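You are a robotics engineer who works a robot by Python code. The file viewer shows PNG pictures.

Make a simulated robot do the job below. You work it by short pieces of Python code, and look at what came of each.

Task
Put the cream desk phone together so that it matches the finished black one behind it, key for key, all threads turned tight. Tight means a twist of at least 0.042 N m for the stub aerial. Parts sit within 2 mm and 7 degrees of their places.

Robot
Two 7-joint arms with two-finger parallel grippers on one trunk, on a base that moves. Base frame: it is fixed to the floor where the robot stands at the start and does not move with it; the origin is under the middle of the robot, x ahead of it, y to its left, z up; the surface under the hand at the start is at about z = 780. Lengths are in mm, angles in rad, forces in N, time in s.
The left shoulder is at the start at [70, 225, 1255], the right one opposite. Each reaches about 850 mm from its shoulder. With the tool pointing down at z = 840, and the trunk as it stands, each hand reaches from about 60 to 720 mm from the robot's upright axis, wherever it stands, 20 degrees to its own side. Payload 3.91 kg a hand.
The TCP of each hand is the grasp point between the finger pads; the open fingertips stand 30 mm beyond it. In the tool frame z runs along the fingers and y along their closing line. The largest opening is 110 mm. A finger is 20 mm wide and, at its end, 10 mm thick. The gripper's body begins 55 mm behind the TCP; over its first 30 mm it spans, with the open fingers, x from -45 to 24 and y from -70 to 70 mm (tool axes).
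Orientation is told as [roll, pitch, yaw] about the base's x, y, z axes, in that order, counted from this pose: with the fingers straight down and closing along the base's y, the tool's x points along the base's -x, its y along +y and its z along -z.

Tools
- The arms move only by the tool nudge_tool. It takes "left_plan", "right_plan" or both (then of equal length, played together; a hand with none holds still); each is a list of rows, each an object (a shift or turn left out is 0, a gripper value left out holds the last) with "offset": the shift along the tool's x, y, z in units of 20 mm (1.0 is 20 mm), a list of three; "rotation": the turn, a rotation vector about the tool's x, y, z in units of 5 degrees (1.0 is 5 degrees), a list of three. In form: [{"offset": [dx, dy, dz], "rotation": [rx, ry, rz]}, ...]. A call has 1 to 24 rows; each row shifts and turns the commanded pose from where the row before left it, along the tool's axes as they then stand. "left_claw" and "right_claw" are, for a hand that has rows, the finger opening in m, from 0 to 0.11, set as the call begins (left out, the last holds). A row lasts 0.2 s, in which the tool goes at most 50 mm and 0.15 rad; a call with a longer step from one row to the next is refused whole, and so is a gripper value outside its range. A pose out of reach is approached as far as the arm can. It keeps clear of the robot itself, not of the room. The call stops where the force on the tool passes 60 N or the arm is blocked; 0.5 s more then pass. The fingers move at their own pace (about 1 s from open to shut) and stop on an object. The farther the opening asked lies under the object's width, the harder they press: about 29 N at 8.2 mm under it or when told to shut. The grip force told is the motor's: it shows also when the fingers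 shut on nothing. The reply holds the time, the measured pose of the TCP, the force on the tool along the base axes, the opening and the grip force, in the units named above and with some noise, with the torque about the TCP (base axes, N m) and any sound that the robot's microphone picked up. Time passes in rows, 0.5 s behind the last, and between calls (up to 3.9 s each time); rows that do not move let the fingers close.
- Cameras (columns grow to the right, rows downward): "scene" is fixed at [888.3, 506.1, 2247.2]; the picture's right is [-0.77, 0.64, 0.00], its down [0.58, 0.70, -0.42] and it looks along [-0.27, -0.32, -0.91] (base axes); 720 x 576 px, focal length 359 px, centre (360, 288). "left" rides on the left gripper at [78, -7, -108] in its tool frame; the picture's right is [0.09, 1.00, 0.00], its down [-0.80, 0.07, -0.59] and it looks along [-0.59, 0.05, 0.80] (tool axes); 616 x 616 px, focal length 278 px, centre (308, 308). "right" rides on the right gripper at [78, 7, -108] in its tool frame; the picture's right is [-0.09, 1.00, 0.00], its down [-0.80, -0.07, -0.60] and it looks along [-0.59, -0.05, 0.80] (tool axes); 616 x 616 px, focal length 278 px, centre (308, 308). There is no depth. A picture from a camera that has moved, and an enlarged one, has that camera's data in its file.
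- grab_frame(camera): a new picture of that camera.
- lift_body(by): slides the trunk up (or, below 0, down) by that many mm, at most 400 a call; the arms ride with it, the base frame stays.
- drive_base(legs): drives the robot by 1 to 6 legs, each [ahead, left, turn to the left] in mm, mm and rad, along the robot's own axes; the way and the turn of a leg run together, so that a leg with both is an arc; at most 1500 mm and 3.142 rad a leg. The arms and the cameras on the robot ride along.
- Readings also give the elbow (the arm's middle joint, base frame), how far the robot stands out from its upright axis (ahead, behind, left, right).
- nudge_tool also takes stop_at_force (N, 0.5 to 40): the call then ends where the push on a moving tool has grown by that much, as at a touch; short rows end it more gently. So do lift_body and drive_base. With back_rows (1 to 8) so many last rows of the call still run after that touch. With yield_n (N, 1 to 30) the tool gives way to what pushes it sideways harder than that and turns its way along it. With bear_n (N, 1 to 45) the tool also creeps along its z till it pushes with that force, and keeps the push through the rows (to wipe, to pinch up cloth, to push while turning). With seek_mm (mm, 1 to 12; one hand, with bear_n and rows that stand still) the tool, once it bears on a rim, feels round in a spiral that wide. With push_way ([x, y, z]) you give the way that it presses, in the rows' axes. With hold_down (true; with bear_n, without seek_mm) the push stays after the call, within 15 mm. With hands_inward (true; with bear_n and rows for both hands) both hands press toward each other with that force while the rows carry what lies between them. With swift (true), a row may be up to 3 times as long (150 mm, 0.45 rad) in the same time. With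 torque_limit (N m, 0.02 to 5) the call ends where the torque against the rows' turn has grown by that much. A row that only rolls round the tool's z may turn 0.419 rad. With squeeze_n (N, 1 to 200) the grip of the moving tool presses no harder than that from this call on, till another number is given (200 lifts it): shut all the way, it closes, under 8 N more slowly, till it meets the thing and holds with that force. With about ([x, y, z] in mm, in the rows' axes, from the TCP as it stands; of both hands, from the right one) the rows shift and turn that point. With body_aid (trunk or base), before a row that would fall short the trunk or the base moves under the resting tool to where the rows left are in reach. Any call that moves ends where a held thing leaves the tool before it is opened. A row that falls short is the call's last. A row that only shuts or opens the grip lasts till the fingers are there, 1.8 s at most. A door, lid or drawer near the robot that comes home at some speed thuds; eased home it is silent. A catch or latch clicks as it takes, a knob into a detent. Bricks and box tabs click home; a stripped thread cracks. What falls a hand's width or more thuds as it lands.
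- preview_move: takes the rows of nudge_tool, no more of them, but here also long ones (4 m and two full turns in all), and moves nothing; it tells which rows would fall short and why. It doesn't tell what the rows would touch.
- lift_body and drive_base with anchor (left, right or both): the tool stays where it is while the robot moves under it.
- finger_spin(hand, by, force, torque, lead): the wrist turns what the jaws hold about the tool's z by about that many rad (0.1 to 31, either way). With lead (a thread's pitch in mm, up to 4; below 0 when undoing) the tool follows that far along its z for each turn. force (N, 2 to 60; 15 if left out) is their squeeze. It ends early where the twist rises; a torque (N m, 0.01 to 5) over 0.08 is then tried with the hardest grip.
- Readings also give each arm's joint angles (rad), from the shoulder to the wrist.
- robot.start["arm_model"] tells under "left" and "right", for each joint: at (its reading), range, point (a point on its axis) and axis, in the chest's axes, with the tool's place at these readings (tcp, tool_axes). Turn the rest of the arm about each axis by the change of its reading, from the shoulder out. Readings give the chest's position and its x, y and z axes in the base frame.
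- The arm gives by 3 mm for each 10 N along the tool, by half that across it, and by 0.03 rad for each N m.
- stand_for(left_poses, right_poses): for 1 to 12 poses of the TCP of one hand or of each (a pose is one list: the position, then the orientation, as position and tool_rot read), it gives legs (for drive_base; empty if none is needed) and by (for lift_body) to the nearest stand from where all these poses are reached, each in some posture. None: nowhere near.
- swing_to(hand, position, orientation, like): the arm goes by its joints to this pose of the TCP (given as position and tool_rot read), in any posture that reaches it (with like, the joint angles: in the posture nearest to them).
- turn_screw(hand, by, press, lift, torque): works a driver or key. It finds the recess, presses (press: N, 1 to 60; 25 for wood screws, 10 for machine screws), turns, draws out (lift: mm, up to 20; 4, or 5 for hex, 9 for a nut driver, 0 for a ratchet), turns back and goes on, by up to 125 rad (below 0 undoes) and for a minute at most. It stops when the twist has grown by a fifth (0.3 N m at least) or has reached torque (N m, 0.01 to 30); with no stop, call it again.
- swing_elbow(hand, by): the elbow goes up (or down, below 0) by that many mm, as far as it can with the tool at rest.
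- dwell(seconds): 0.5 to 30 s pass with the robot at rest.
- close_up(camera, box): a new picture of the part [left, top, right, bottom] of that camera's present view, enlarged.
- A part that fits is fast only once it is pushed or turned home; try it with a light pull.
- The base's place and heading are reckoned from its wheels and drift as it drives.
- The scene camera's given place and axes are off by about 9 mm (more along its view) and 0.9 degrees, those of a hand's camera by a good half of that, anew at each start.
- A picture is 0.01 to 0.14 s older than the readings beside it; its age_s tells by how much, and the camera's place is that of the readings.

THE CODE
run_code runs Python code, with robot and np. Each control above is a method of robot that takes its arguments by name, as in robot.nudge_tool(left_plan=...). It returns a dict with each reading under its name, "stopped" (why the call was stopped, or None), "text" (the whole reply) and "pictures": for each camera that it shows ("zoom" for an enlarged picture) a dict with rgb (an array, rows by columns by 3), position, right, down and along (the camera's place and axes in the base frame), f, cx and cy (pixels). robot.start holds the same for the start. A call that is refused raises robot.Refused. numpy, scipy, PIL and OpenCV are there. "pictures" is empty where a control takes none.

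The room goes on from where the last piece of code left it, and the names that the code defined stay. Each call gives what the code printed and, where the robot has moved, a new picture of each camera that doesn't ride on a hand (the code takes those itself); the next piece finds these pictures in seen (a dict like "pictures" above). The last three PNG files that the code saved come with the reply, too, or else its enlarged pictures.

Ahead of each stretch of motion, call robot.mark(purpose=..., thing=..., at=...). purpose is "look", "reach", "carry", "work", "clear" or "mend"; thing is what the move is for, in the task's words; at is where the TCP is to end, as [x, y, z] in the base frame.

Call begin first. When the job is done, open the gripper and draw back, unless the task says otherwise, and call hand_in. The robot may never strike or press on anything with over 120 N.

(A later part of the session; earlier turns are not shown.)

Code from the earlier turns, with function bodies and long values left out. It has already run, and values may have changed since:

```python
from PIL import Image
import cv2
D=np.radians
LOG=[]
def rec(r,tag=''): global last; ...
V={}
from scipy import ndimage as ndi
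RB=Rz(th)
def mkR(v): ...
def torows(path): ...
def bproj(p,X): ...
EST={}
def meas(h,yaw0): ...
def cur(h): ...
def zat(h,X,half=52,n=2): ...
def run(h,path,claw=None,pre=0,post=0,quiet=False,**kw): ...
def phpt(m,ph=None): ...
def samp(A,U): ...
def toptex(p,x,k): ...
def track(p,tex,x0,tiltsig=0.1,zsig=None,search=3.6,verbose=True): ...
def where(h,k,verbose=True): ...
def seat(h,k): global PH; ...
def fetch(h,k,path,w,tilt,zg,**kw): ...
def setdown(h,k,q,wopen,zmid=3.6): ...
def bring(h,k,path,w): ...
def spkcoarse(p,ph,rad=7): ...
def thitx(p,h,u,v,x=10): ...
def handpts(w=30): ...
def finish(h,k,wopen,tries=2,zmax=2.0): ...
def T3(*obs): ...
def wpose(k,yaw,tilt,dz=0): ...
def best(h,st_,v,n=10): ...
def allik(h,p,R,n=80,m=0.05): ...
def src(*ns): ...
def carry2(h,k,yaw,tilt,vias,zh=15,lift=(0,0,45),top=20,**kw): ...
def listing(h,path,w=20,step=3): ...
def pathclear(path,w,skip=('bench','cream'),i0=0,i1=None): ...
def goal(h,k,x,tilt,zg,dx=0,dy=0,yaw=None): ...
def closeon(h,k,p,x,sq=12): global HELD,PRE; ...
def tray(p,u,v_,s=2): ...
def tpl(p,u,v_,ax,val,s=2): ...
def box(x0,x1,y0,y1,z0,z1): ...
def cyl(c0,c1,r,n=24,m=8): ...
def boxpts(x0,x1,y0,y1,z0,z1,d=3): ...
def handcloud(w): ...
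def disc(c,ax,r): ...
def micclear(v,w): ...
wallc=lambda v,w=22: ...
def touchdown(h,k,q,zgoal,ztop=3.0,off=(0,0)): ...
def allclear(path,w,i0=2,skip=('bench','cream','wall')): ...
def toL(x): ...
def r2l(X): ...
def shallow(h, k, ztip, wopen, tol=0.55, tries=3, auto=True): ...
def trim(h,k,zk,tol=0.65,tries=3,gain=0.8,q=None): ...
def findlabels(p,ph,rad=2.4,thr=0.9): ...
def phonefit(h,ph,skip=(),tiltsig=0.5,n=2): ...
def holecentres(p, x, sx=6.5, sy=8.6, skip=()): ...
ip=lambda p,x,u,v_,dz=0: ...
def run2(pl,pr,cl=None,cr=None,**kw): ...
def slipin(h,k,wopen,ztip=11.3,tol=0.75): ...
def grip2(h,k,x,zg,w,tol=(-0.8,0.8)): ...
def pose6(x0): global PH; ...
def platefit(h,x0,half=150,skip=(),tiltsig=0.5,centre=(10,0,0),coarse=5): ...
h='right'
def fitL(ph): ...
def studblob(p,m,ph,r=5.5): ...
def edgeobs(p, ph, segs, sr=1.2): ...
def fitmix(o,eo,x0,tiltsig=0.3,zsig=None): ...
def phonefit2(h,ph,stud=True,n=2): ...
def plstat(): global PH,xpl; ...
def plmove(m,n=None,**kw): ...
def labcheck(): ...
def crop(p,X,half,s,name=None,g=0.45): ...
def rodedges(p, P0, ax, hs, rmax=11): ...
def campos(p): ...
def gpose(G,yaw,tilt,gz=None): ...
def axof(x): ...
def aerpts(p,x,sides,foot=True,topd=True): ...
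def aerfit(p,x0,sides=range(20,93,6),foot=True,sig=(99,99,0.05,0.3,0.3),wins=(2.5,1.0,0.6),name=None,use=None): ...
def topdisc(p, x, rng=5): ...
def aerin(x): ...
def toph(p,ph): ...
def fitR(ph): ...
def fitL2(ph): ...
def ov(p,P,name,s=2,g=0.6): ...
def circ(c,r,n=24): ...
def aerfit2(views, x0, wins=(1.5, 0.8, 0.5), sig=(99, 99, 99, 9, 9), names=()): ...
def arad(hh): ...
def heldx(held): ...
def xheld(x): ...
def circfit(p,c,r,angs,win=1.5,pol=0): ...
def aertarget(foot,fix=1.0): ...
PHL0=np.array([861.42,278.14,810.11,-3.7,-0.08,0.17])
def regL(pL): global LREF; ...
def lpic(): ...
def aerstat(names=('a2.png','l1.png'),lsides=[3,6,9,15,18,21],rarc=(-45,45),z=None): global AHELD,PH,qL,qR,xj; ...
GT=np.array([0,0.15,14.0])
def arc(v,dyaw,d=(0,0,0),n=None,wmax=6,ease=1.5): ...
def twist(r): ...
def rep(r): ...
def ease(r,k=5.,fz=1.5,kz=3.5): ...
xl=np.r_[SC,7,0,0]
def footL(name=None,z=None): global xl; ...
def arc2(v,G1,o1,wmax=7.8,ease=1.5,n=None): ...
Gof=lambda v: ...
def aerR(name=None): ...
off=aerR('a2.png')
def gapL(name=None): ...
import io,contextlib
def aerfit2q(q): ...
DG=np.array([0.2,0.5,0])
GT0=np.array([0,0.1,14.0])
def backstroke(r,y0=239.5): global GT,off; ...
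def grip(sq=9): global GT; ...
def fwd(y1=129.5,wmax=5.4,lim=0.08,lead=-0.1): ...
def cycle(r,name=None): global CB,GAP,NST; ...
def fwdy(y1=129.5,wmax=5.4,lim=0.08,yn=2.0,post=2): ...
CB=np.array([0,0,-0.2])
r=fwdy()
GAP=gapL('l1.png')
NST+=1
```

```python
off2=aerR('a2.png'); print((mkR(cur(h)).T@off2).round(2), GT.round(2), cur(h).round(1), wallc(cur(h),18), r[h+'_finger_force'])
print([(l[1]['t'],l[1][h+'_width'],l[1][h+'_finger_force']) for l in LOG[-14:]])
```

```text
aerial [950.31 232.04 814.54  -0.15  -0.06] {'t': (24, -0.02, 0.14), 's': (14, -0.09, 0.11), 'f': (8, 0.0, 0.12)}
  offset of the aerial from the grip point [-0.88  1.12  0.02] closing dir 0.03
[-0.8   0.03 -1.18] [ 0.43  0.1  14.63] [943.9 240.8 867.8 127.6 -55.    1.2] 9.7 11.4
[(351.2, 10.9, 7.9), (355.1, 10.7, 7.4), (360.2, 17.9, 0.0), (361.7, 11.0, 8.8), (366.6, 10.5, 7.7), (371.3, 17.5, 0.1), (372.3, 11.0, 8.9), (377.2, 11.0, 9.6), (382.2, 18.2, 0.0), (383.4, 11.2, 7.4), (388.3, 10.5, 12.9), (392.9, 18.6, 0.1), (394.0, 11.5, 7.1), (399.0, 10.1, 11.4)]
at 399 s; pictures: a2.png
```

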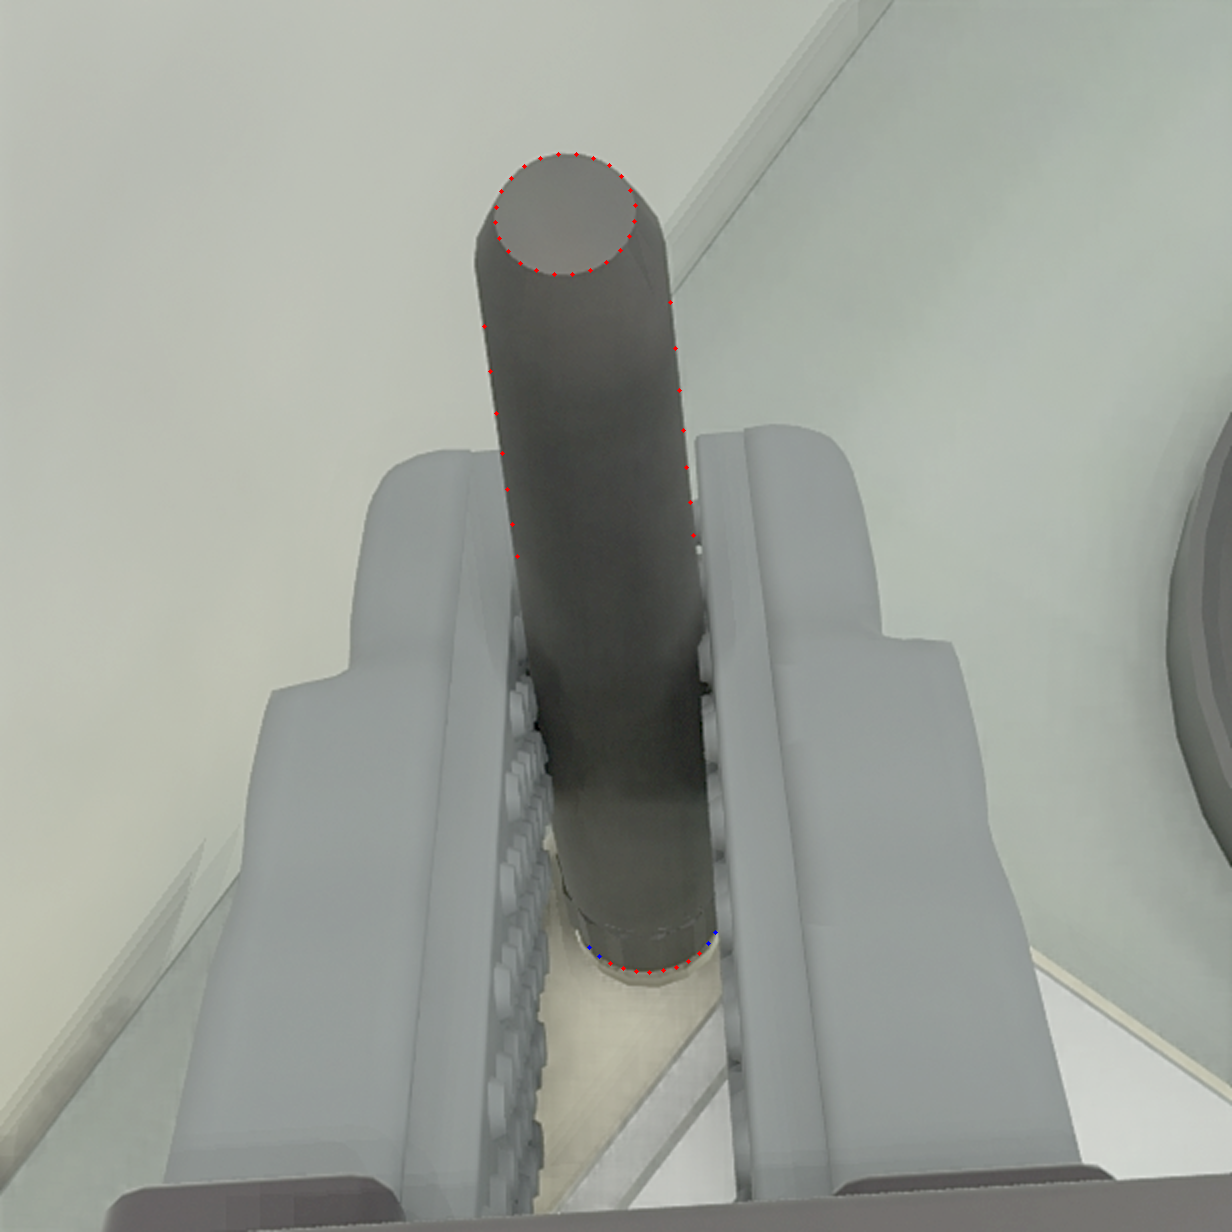

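```python
def recentre():
    global GT
    with contextlib.redirect_stdout(io.StringIO()): o=aerR()
    o[2]=0; GT=GT+mkR(cur(h)).T@o; return o
def cycley(r,name=None,**kw):
    global NST,GAP
    o=recentre(); print('  slid',o.round(1)); r=backstroke(r); r=grip(); r=fwdy(**kw); GAP=gapL(name); NST+=1; print('stroke',NST,'t',r['t'],'G',Gof(cur(h)).round(1),'wall',wallc(cur(h),18)); return r
for i in range(2):
    r=cycley(r,'l1.png',y1=131,wmax=6)
    if r['stopped'] or r.get('heard'): break
```

```text
slid [-1.   1.1  0. ]
  back: offset [-1.21  3.07  0.  ] closing -2.6
  dev [ 0.1  0.7  0.2 -0.4 -0.2 -0. ]
  F [ 1.   0.8 -0.1] T [0.03 0.06 0.01] twist 0.007 heard None stop None w 11.0 yaw 130.6
  foot over the phone top 4.92 (base edge 0.48 ) shift [0.8 5.2]
stroke 7 t 408.9 G [948.7 234.5 859.8] wall 12.8
  slid [ 0.3 -0.2  0. ]
  back: offset [-0.42  1.23  0.  ] closing -0.98
  dev [ 0.7 -0.8 -0.1 -0.1 -0.1  0.4]
  F [ 0.  -0.3  1.4] T [-0.04 -0.01  0.  ] twist -0.01 heard None stop None w 10.6 yaw 130.9
  foot over the phone top 4.6 (base edge 0.52 ) shift [4.  5.3]
stroke 8 t 419.1 G [949.  233.3 859.9] wall 11.7
at 419 s; pictures: scene, l1.png
```

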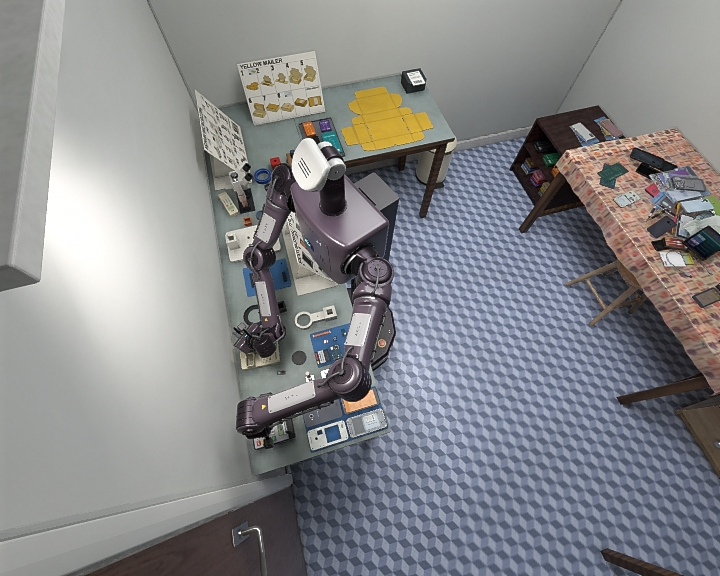

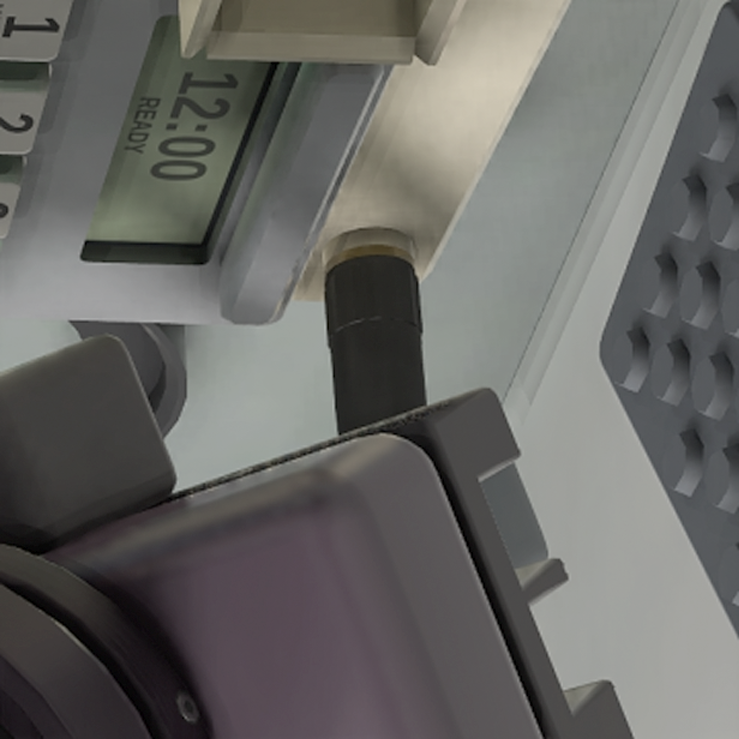

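```python
CB=np.array([-0.4,1.2,-0.3])
def backstroke(r,y0=239.5):
    global off,GT
    v=cur(h); F=np.array(r.get(h+'_mean force',r[h+'_force']))@RB; fr=(y0-v[3])/110
    G=Gof(v)+np.r_[F[:2]/5,0]+(CB-DG)*fr; GT=GT0.copy(); pb=arc2(v,G,(y0,-55.5,0.0),wmax=7.8); assert min(wallc(x,19) for x in pb)>7
    r=run(h,pb,claw=19,pre=1,quiet=True); assert not r['stopped'] and r[h+'_width']>16,r['stopped']
    with contextlib.redirect_stdout(io.StringIO()): off=aerR()
    off[2]=0; print('  back: offset',off.round(2),'closing',round(float(off@mkR(cur(h))[:,1]),2)); return r
for i in range(3):
    r=cycley(r,'l1.png',y1=131,wmax=6)
    if r['stopped'] or r.get('heard') or twist(r)>0.06: break
```

```text
slid [ 0.3 -0.4  0. ]
  back: offset [1.17 0.09 0.  ] closing 0.96
  dev [ 1.1  0.3  0.4 -1.5 -0.1 -0.5]
  F [ 1.1 -0.2  0.3] T [0.05 0.02 0.  ] twist -0.003 heard None stop None w 10.7 yaw 129.5
  foot over the phone top 3.04 (base edge 0.36 ) shift [6.2 5.1]
stroke 9 t 429.0 G [950.3 233.5 860.4] wall 10.3
  slid [-0.6  0.8  0. ]
  back: offset [ 0.25 -0.38  0.  ] closing 0.41
  dev [ 0.1 -0.7  0.2 -0.6 -0.2  0.1]
  F [-1.   0.  -0.1] T [-0.    0.09  0.03] twist 0.04 heard None stop None w 11.2 yaw 130.4
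  foot over the phone top 3.0 (base edge 0.52 ) shift [4.6 6.3]
stroke 10 t 440.3 G [949.3 233.2 860.5] wall 10.7
  slid [-0.4  0.4  0. ]
  back: offset [ 0.76 -0.86  0.  ] closing 1.09
  dev [ 0.6 -1.4  0.9 -0.5  0.1  1. ]
  F [-0.7 -0.3  1.1] T [ 0.01 -0.03 -0.05] twist -0.037 heard None stop None w 10.0 yaw 130.5
  foot over the phone top 2.96 (base edge 0.6 ) shift [5.2 9.4]
stroke 11 t 450.1 G [949.2 231.3 861.5] wall 10.8
at 450 s; pictures: scene, l1.png
```

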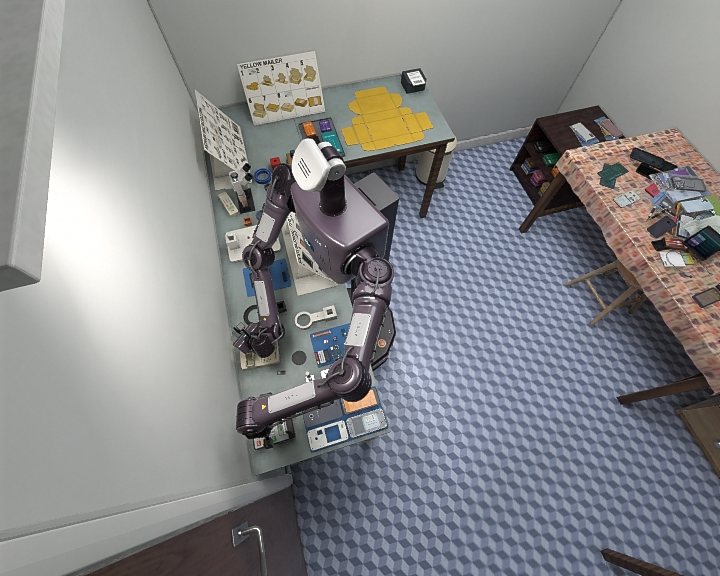

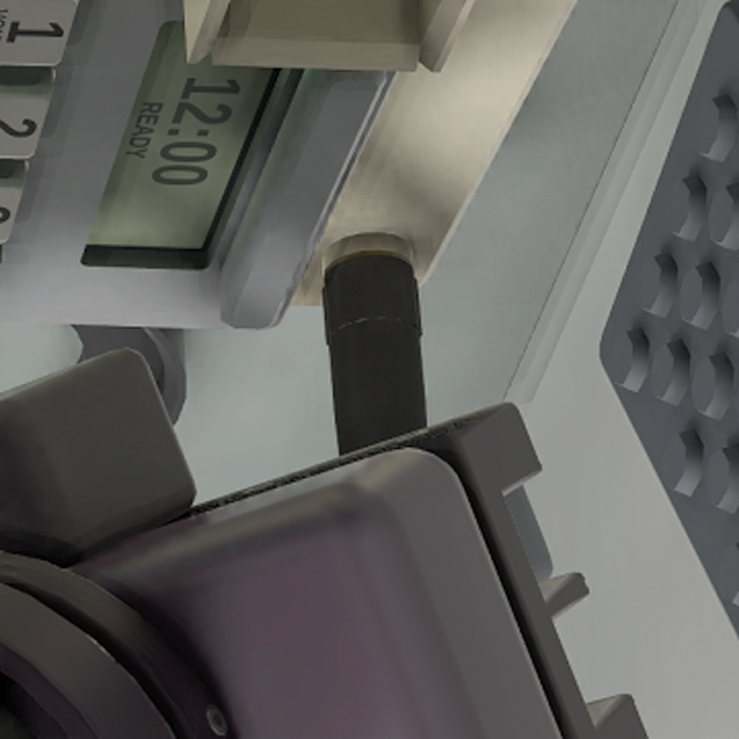

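```python
def gapL(name=None,verbose=False):
    global xl
    pL,dl=lpic(); q=toph(pL,PHL0); xl[2]=4.3; x=aerfit2q(q); c=x[:2]; im=q['rgb'].astype(float); G=ndi.gaussian_filter(im.sum(2),0.5)
    o=campos(q); e1=np.r_[o[:2]-c,0]; e1/=np.linalg.norm(e1); e2=np.cross([0,0,1],e1); th=D(np.arange(-40,41,4.)); n=np.cos(th)[:,None]*e1+np.sin(th)[:,None]*e2
    z=np.arange(-3,9,0.04); pr=np.array([samp(G,bproj(q,np.r_[c,zz]+6.5*n)).mean() for zz in z]); d=np.gradient(pr)
    lo=(z>-1.5)&(z<1.6); z0=z[lo][d[lo].argmin()]; dark=np.median(pr[z>z0+5]); side=np.median(pr[(z>z0+1)&(z<z0+2.3)])
    print('  base edge',round(z0,2),'profile',[int(100*(np.interp(z0+k,z,pr)-dark)/(side-dark)) for k in np.arange(2.4,4.7,0.2)],'shift',dl.round(1))
    if name:
        u,v=bproj(q,np.r_[c,3.]).astype(int); cr=im[v-60:v+70,u-65:u+65]; Image.fromarray(cv2.resize((255*(cr/255)**0.5).astype(np.uint8),None,fx=7,fy=7,interpolation=cv2.INTER_CUBIC)).save(name)
gapL('l1.png')
```

```text
base edge 0.6 profile [122, 130, 121, 85, 48, 34, 28, 13, 0, -2, 0, 1] shift [5.2 9.4]
at 450 s; pictures: l1.png
```

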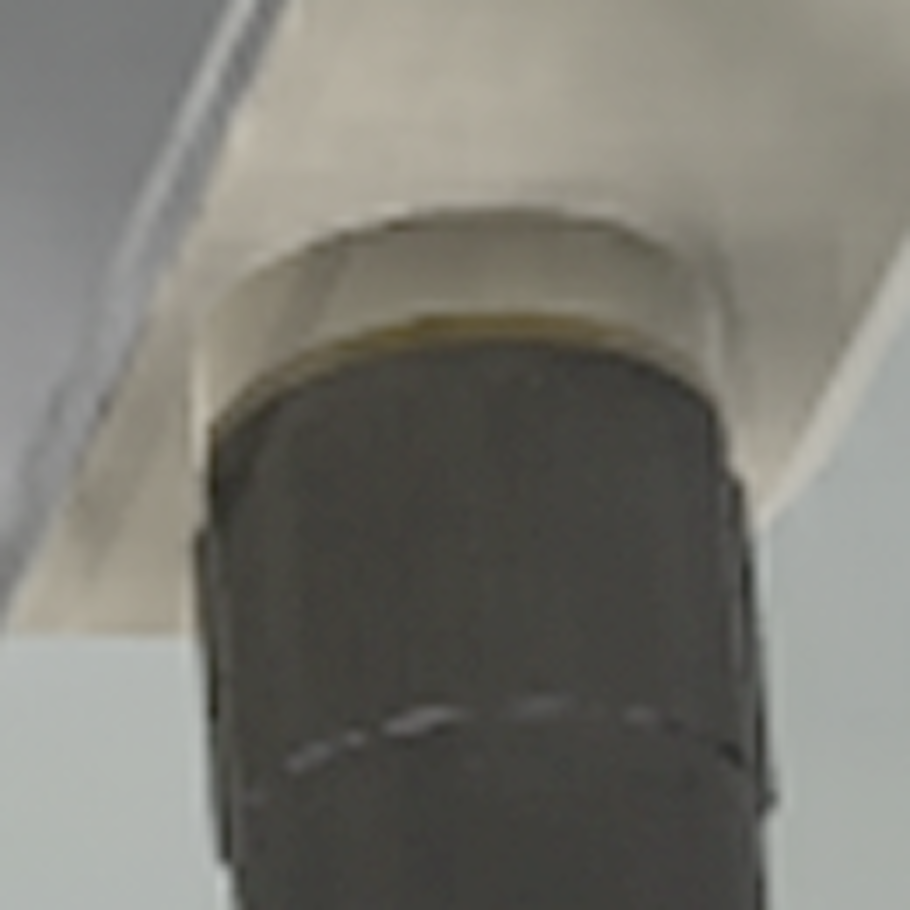

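```python
CB=np.array([0,0.8,-0.3])
r=cycley(r,'l1.png',y1=131,wmax=6,lim=0.06)
```

```text
slid [-0.9  0.9  0. ]
  back: offset [ 0.97 -0.49  0.  ] closing 1.09
  dev [ 1.  -0.2 -0.3  1.  -0.4  1.2]
  F [ 1.7 -0.2  1.6] T [-0.   -0.04  0.02] twist 0.007 heard None stop None w 11.1 yaw 132.0
  base edge 0.56 profile [123, 132, 119, 73, 22, -1, -4, -2, 0, 1, 2, 1] shift [ 7.8 12. ]
stroke 12 t 460.3 G [949.8 231.2 860.9] wall 10.3
at 460 s; pictures: scene, l1.png
```

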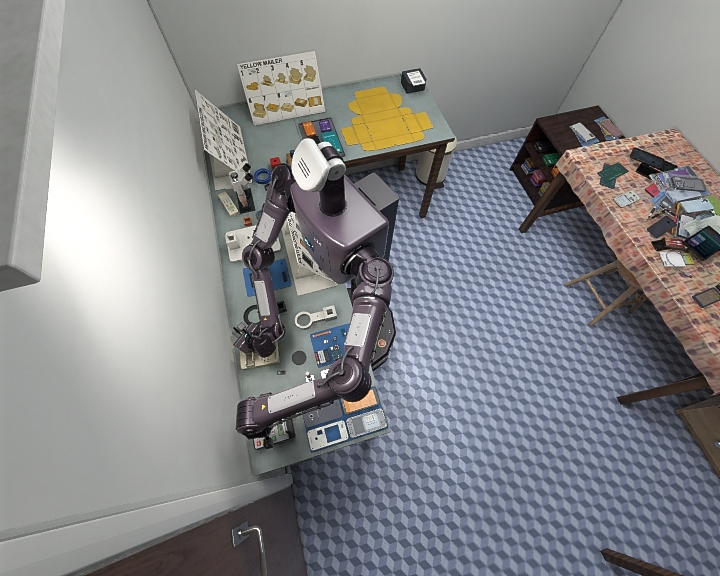

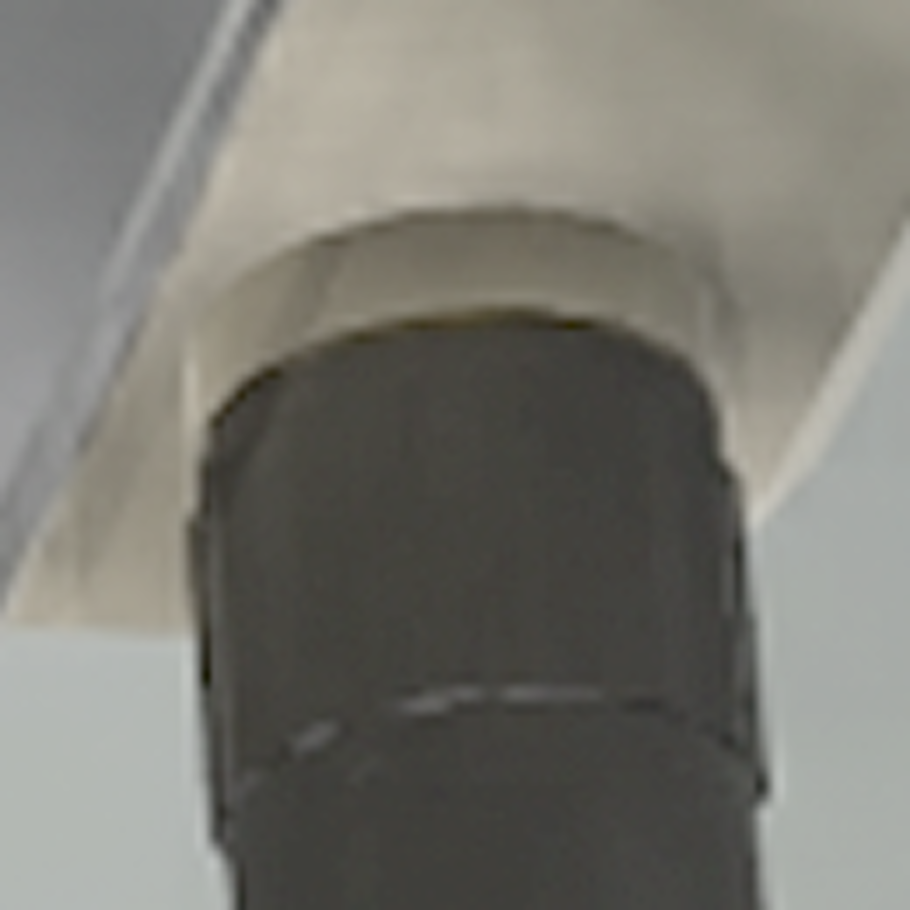

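```python
CB=np.array([0.4,0.5,-0.3])
r=cycley(r,'l1.png',y1=133,wmax=4.8,lim=0.05); print(r['text'][:200])
```

```text
slid [-0.4  0.3  0. ]
  back: offset [0.98 0.26 0.  ] closing 0.72
  dev [ 1.2 -1.5  0.5  0.4 -0.   0.5]
  F [ 1.7 -0.5  2.5] T [ 0.01 -0.07  0.01] twist -0.001 heard None stop None w 10.5 yaw 133.4
  base edge 0.52 profile [127, 132, 107, 53, 4, -12, -10, -4, -1, 0, 0, 0] shift [16.7 15.7]
stroke 13 t 471.4 G [951.8 229.5 861.2] wall 8.8
t: 471.4
left_position: [997.7, 209.7, 1011.6]
left_tool_rot: [-0.001, -0.491, -2.124]
left_force: [0.0, -0.3, 0.7]
left_torque: [0.01, 0.02, 0.01]
left_width: 110.0
left_finger_force: 0.1
left_joint
at 471 s; pictures: scene, l1.png
```

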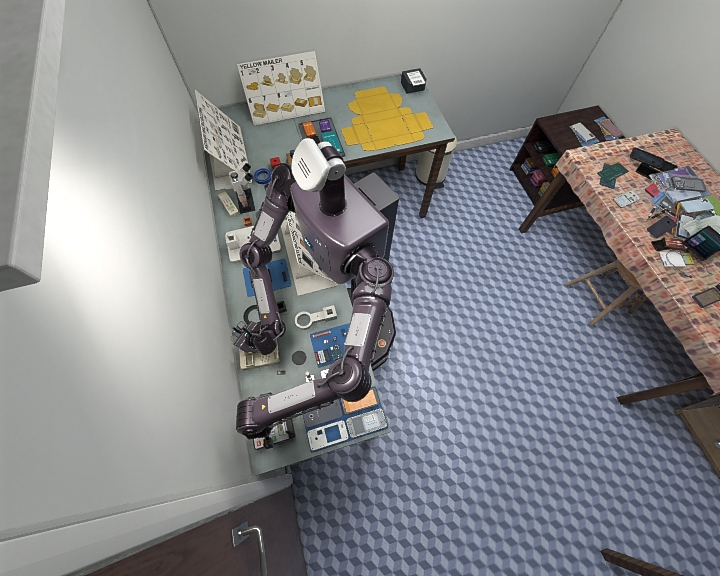

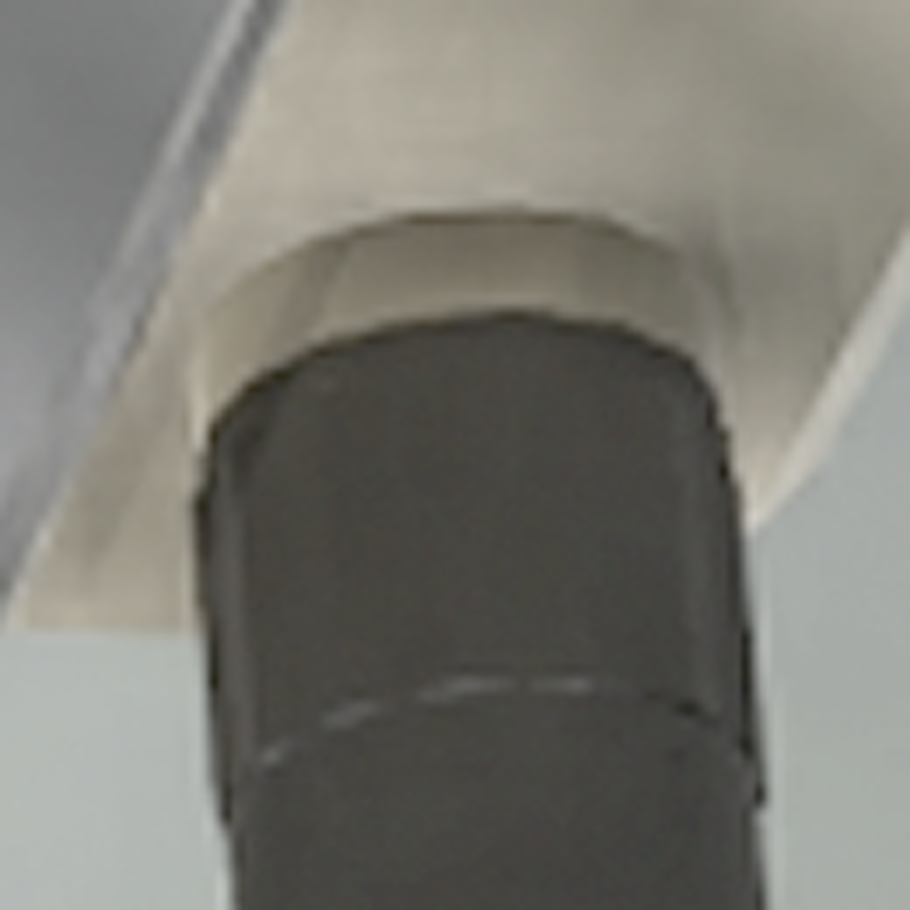

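```python
CB=np.array([0.5,0.5,-0.3])
o=recentre(); print(o.round(1)); r=backstroke(r,y0=232); r=grip(sq=10); rep(r)
r=fwdy(y1=160,wmax=3.3,lim=0.05,post=0); gapL('l1.png'); print(r['t'],r['text'][-350:])
```

```text
[-1.5  1.1  0. ]
  back: offset [0.03 3.27 0.  ] closing -1.99
  F [ 3.1 -2.6 -0.1] T [-0.1  -0.05 -0.06] twist -0.002 heard None stop None w 10.7 yaw 231.9
  dev [ 2.2 -0.8  0.1 -0.4  0.   0. ]
  F [1.7 0.3 0.5] T [ 0.05 -0.01  0.03] twist 0.017 heard None stop stopped in row 24 (right hand): the torque grew by the amount asked; the commanded pose is now the measured one w 10.6 yaw 159.6
  base edge 0.28 profile [130, 141, 129, 72, 6, -18, -13, -7, -5, -3, -1, -1] shift [13.8  7.2]
482.1 n, up): [-822.0, 118.0]
robot x, y, heading: [470.6, -38.9, -0.028]
stands out: [624.0, 265.0, 493.0, 324.0]
chest position: [475.4, -35.6, 1326.5]
chest axes: [[0.9997, -0.0259, -0.0045], [0.0259, 0.9997, -0.0013], [0.0045, 0.0012, 1.0]]
stopped in row 24 (right hand): the torque grew by the amount asked; the commanded pose is now the measured one
at 482 s; pictures: scene, l1.png
```

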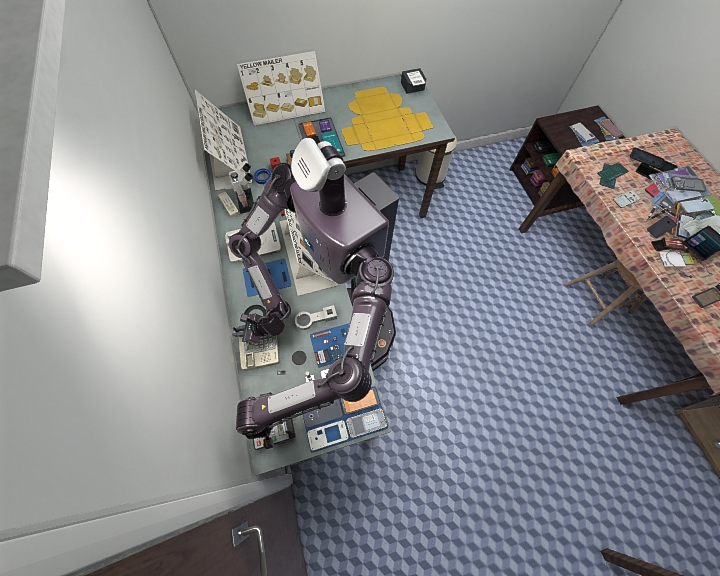

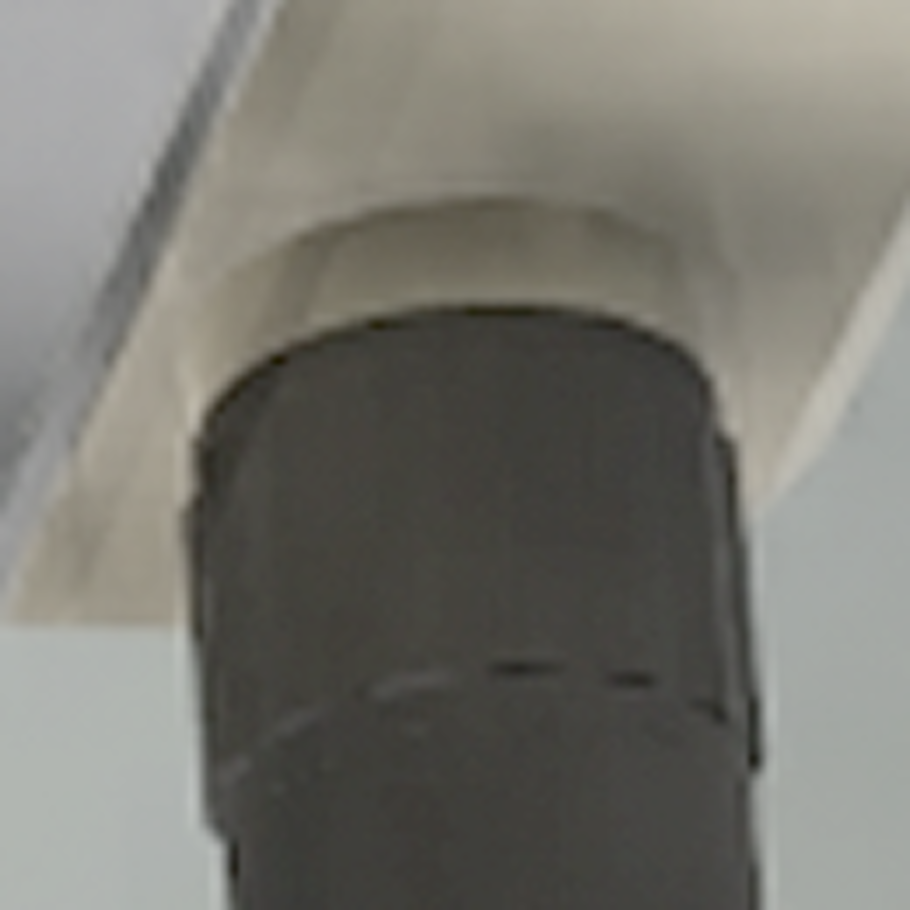

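```python
def meantwist(n=6):
    T=[];F=[]
    for i in range(n):
        r=rec(robot.dwell(seconds=0.5),h); F.append(np.array(r.get(h+'_mean force',r[h+'_force']))@RB); T.append(np.array(r[h+'_torque'])@RB)
    T=np.array(T); F=np.array(F); a=mkR(cur(h))@GT/1000; tw=(T-np.cross(a,F.mean(0)))[:,2]
    print('  twist',tw.round(3),'mean',tw.mean().round(3),'+-',(tw.std(ddof=1)/np.sqrt(n)).round(3),'F',F.mean(0).round(1),'T',T.mean(0).round(2),'grip',r[h+'_finger_force']); return tw.mean()
def collars(tag):
    G=Gof(cur(h)); p=zat(h,G-[0,0,40],16,5); pl=zat('left',phpt([92,-38,11],PHL0),12,6); V['cR'+tag]=p; V['cL'+tag]=pl
    f=lambda p:(255*np.clip(p['rgb']/110.,0,1)**0.8).astype(np.uint8); return np.hstack([f(p),f(pl)])
o=recentre(); print(o.round(1)); meantwist(6); C0=collars('0'); Image.fromarray(C0).save('c.png')
```

```text
[0.8 1.8 0. ]
  twist [ 0.064 -0.006  0.024 -0.006  0.004  0.004] mean 0.014 +- 0.011 F [-0.2  1.2  0.4] T [0.04 0.01 0.03] grip 9.7
at 485 s; pictures: scene, c.png
```

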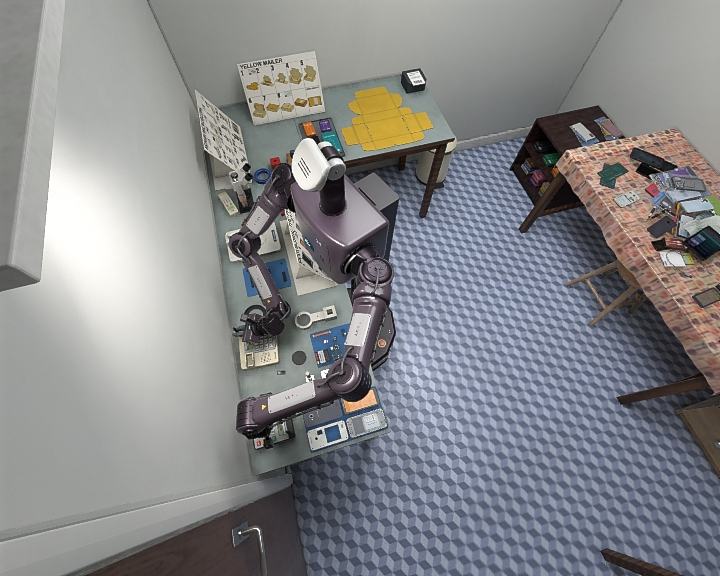

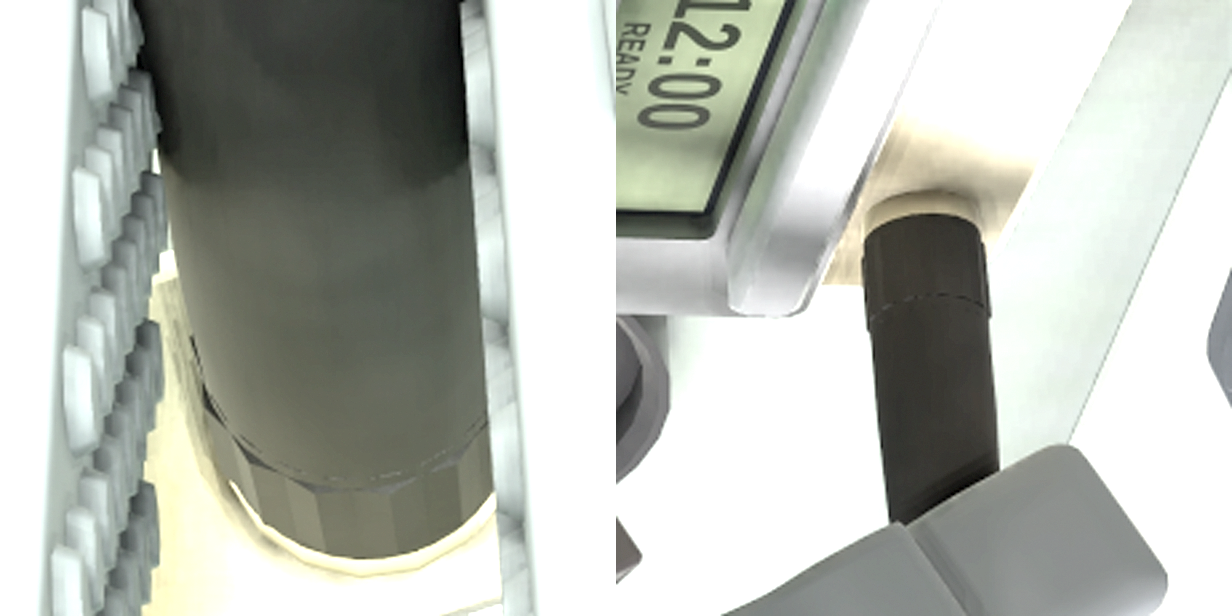

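```python
def turn(dy,wmax=2.5,lim=0.12,d=(0,0,0),**kw):
    v=cur(h); pth=arc2(v,Gof(v)+np.array(d,float),(v[3]+dy,v[4],v[5]),wmax=wmax,ease=1.0); r=run(h,pth,quiet=True,torque_limit=lim,**kw); rep(r); return r
r=turn(-12,d=(0,0.2,0)); meantwist(5); C1=collars('1'); Image.fromarray(np.vstack([C0,C1])).save('c.png')
```

```text
F [ 0.1 -1.7  2.1] T [-0.08 -0.03  0.04] twist 0.061 heard None stop None w 10.8 yaw 147.7
  twist [0.028 0.038 0.058 0.058 0.068] mean 0.05 +- 0.007 F [ 0.7 -2.5  1.8] T [-0.07 -0.03  0.02] grip 11.1
at 490 s; pictures: scene, c.png
```

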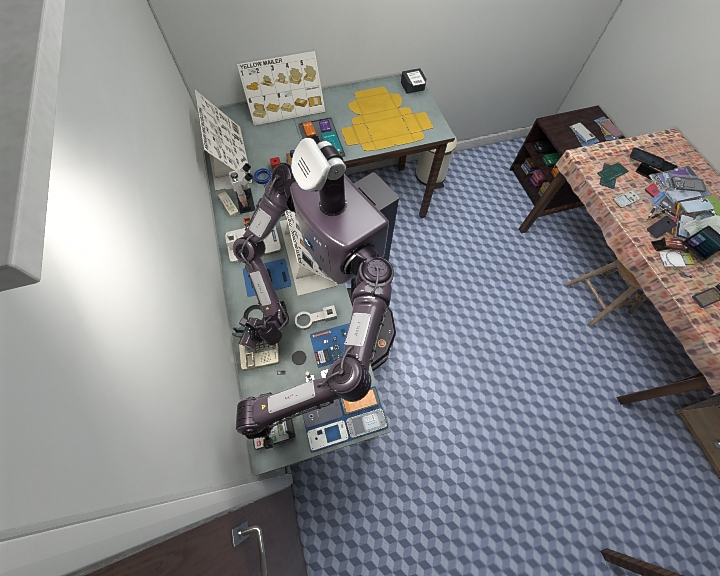

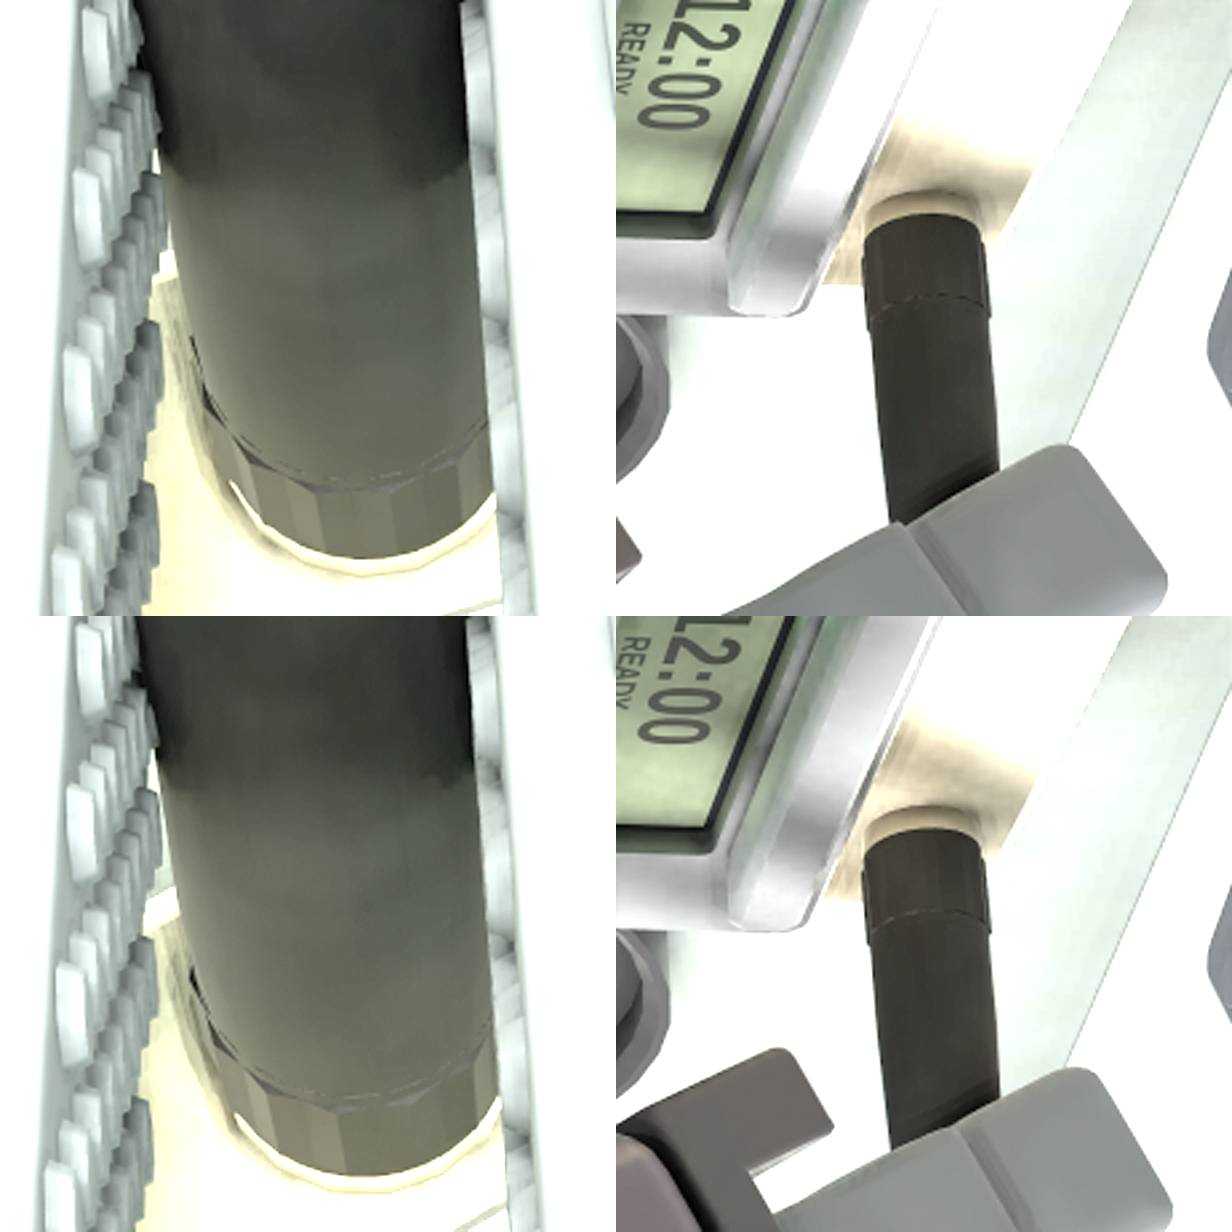

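```python
F=np.array([0.7,-2.5,1.8]); r=turn(-7,wmax=1.6,lim=0.06,d=(0.1,-0.35,0.1),claw=0,pre=1,squeeze_n=16); meantwist(6); C2=collars('2'); Image.fromarray(np.vstack([C1,C2])).save('c.png')
```

```text
F [-0.3  0.7  0.1] T [ 0.01  0.02 -0.04] twist -0.048 heard None stop stopped in row 4 (right hand): the torque grew by the amount asked; the commanded pose is now the measured one w 10.5 yaw 147.2
  twist [-0.05 -0.02 -0.01 -0.04 -0.03 -0.04] mean -0.031 +- 0.006 F [-0.7  1.9  0.1] T [ 0.05 -0.01 -0.01] grip 16.6
at 494 s; pictures: scene, c.png
```

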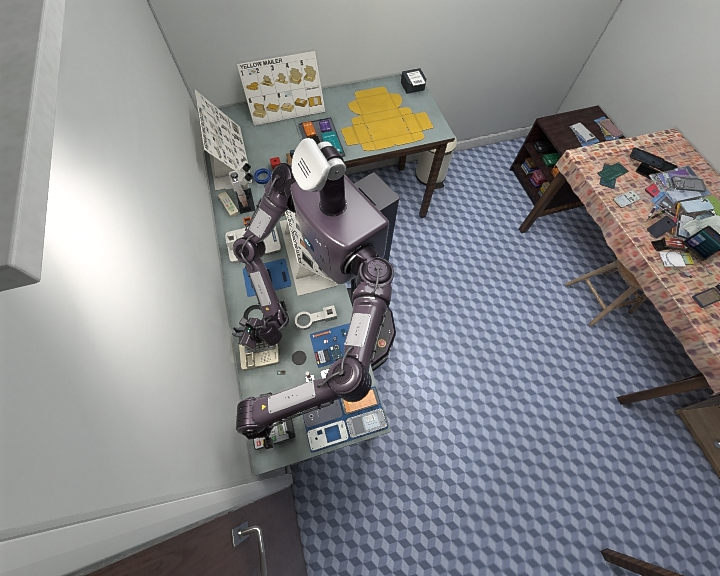

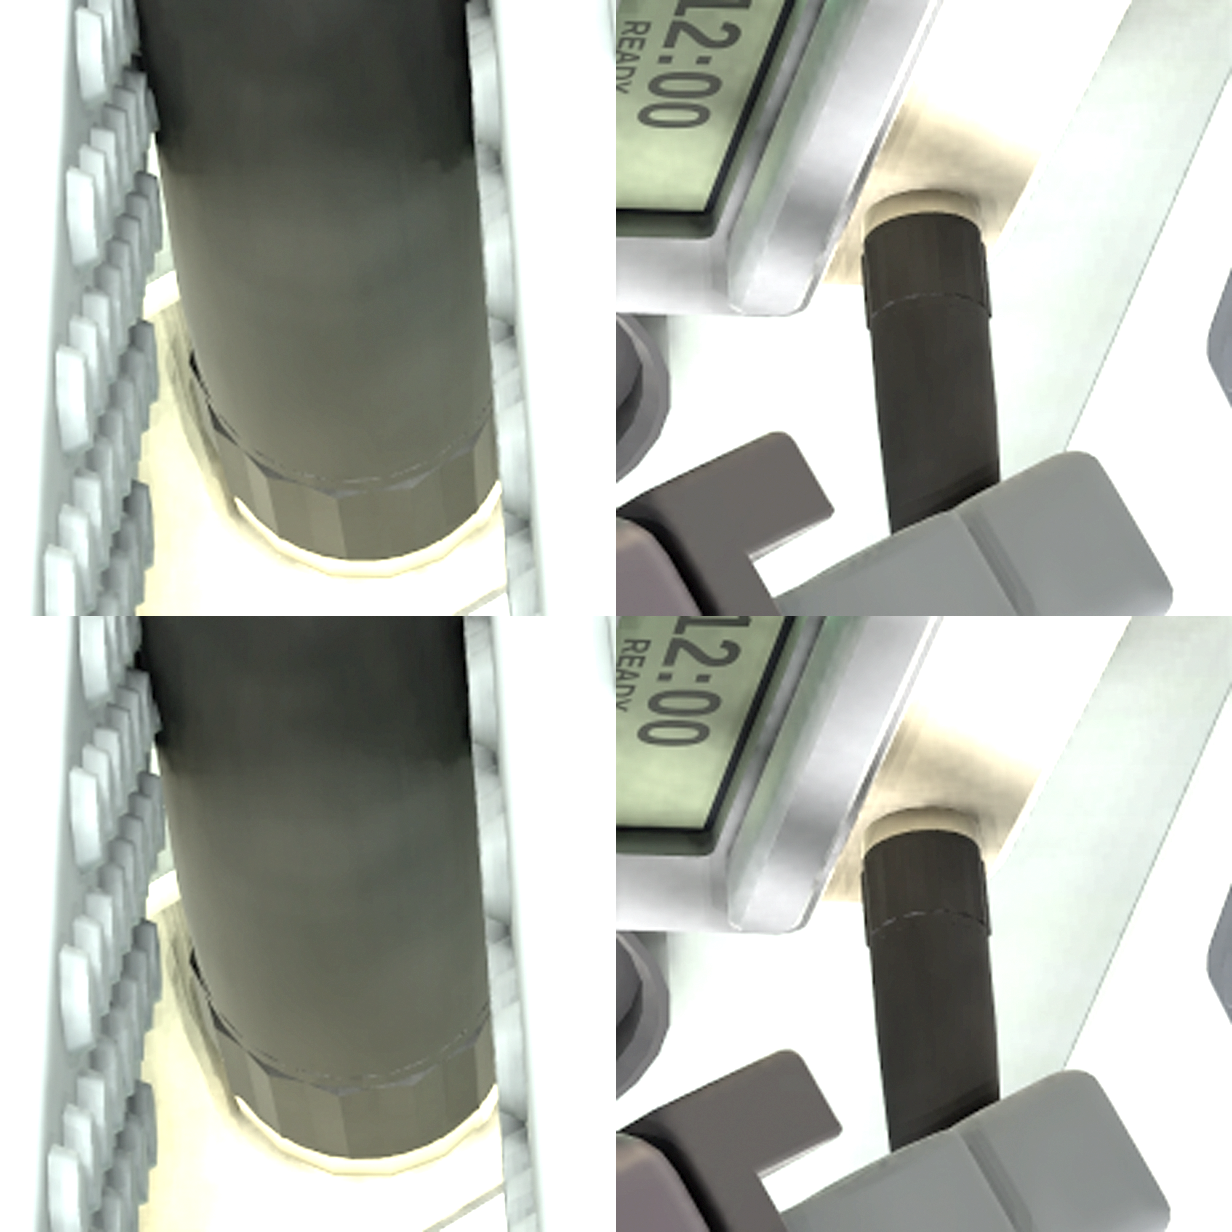

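```python
v=cur(h); pth=arc2(v,Gof(v)+[-0.1,0.25,0],(v[3]-3.0,v[4],v[5]),wmax=1.0,ease=1.0); r=run(h,pth,quiet=True); rep(r); meantwist(6); C3=collars('3'); Image.fromarray(np.vstack([C2,C3])).save('c.png')
```

```text
F [ 1.2 -0.5  1.4] T [ 0.02 -0.01  0.09] twist 0.088 heard None stop None w 10.5 yaw 144.3
  twist [0.066 0.046 0.066 0.016 0.026 0.066] mean 0.048 +- 0.009 F [1.7 0.2 1.2] T [ 0.01 -0.06  0.06] grip 16.7
at 498 s; pictures: scene, c.png
```

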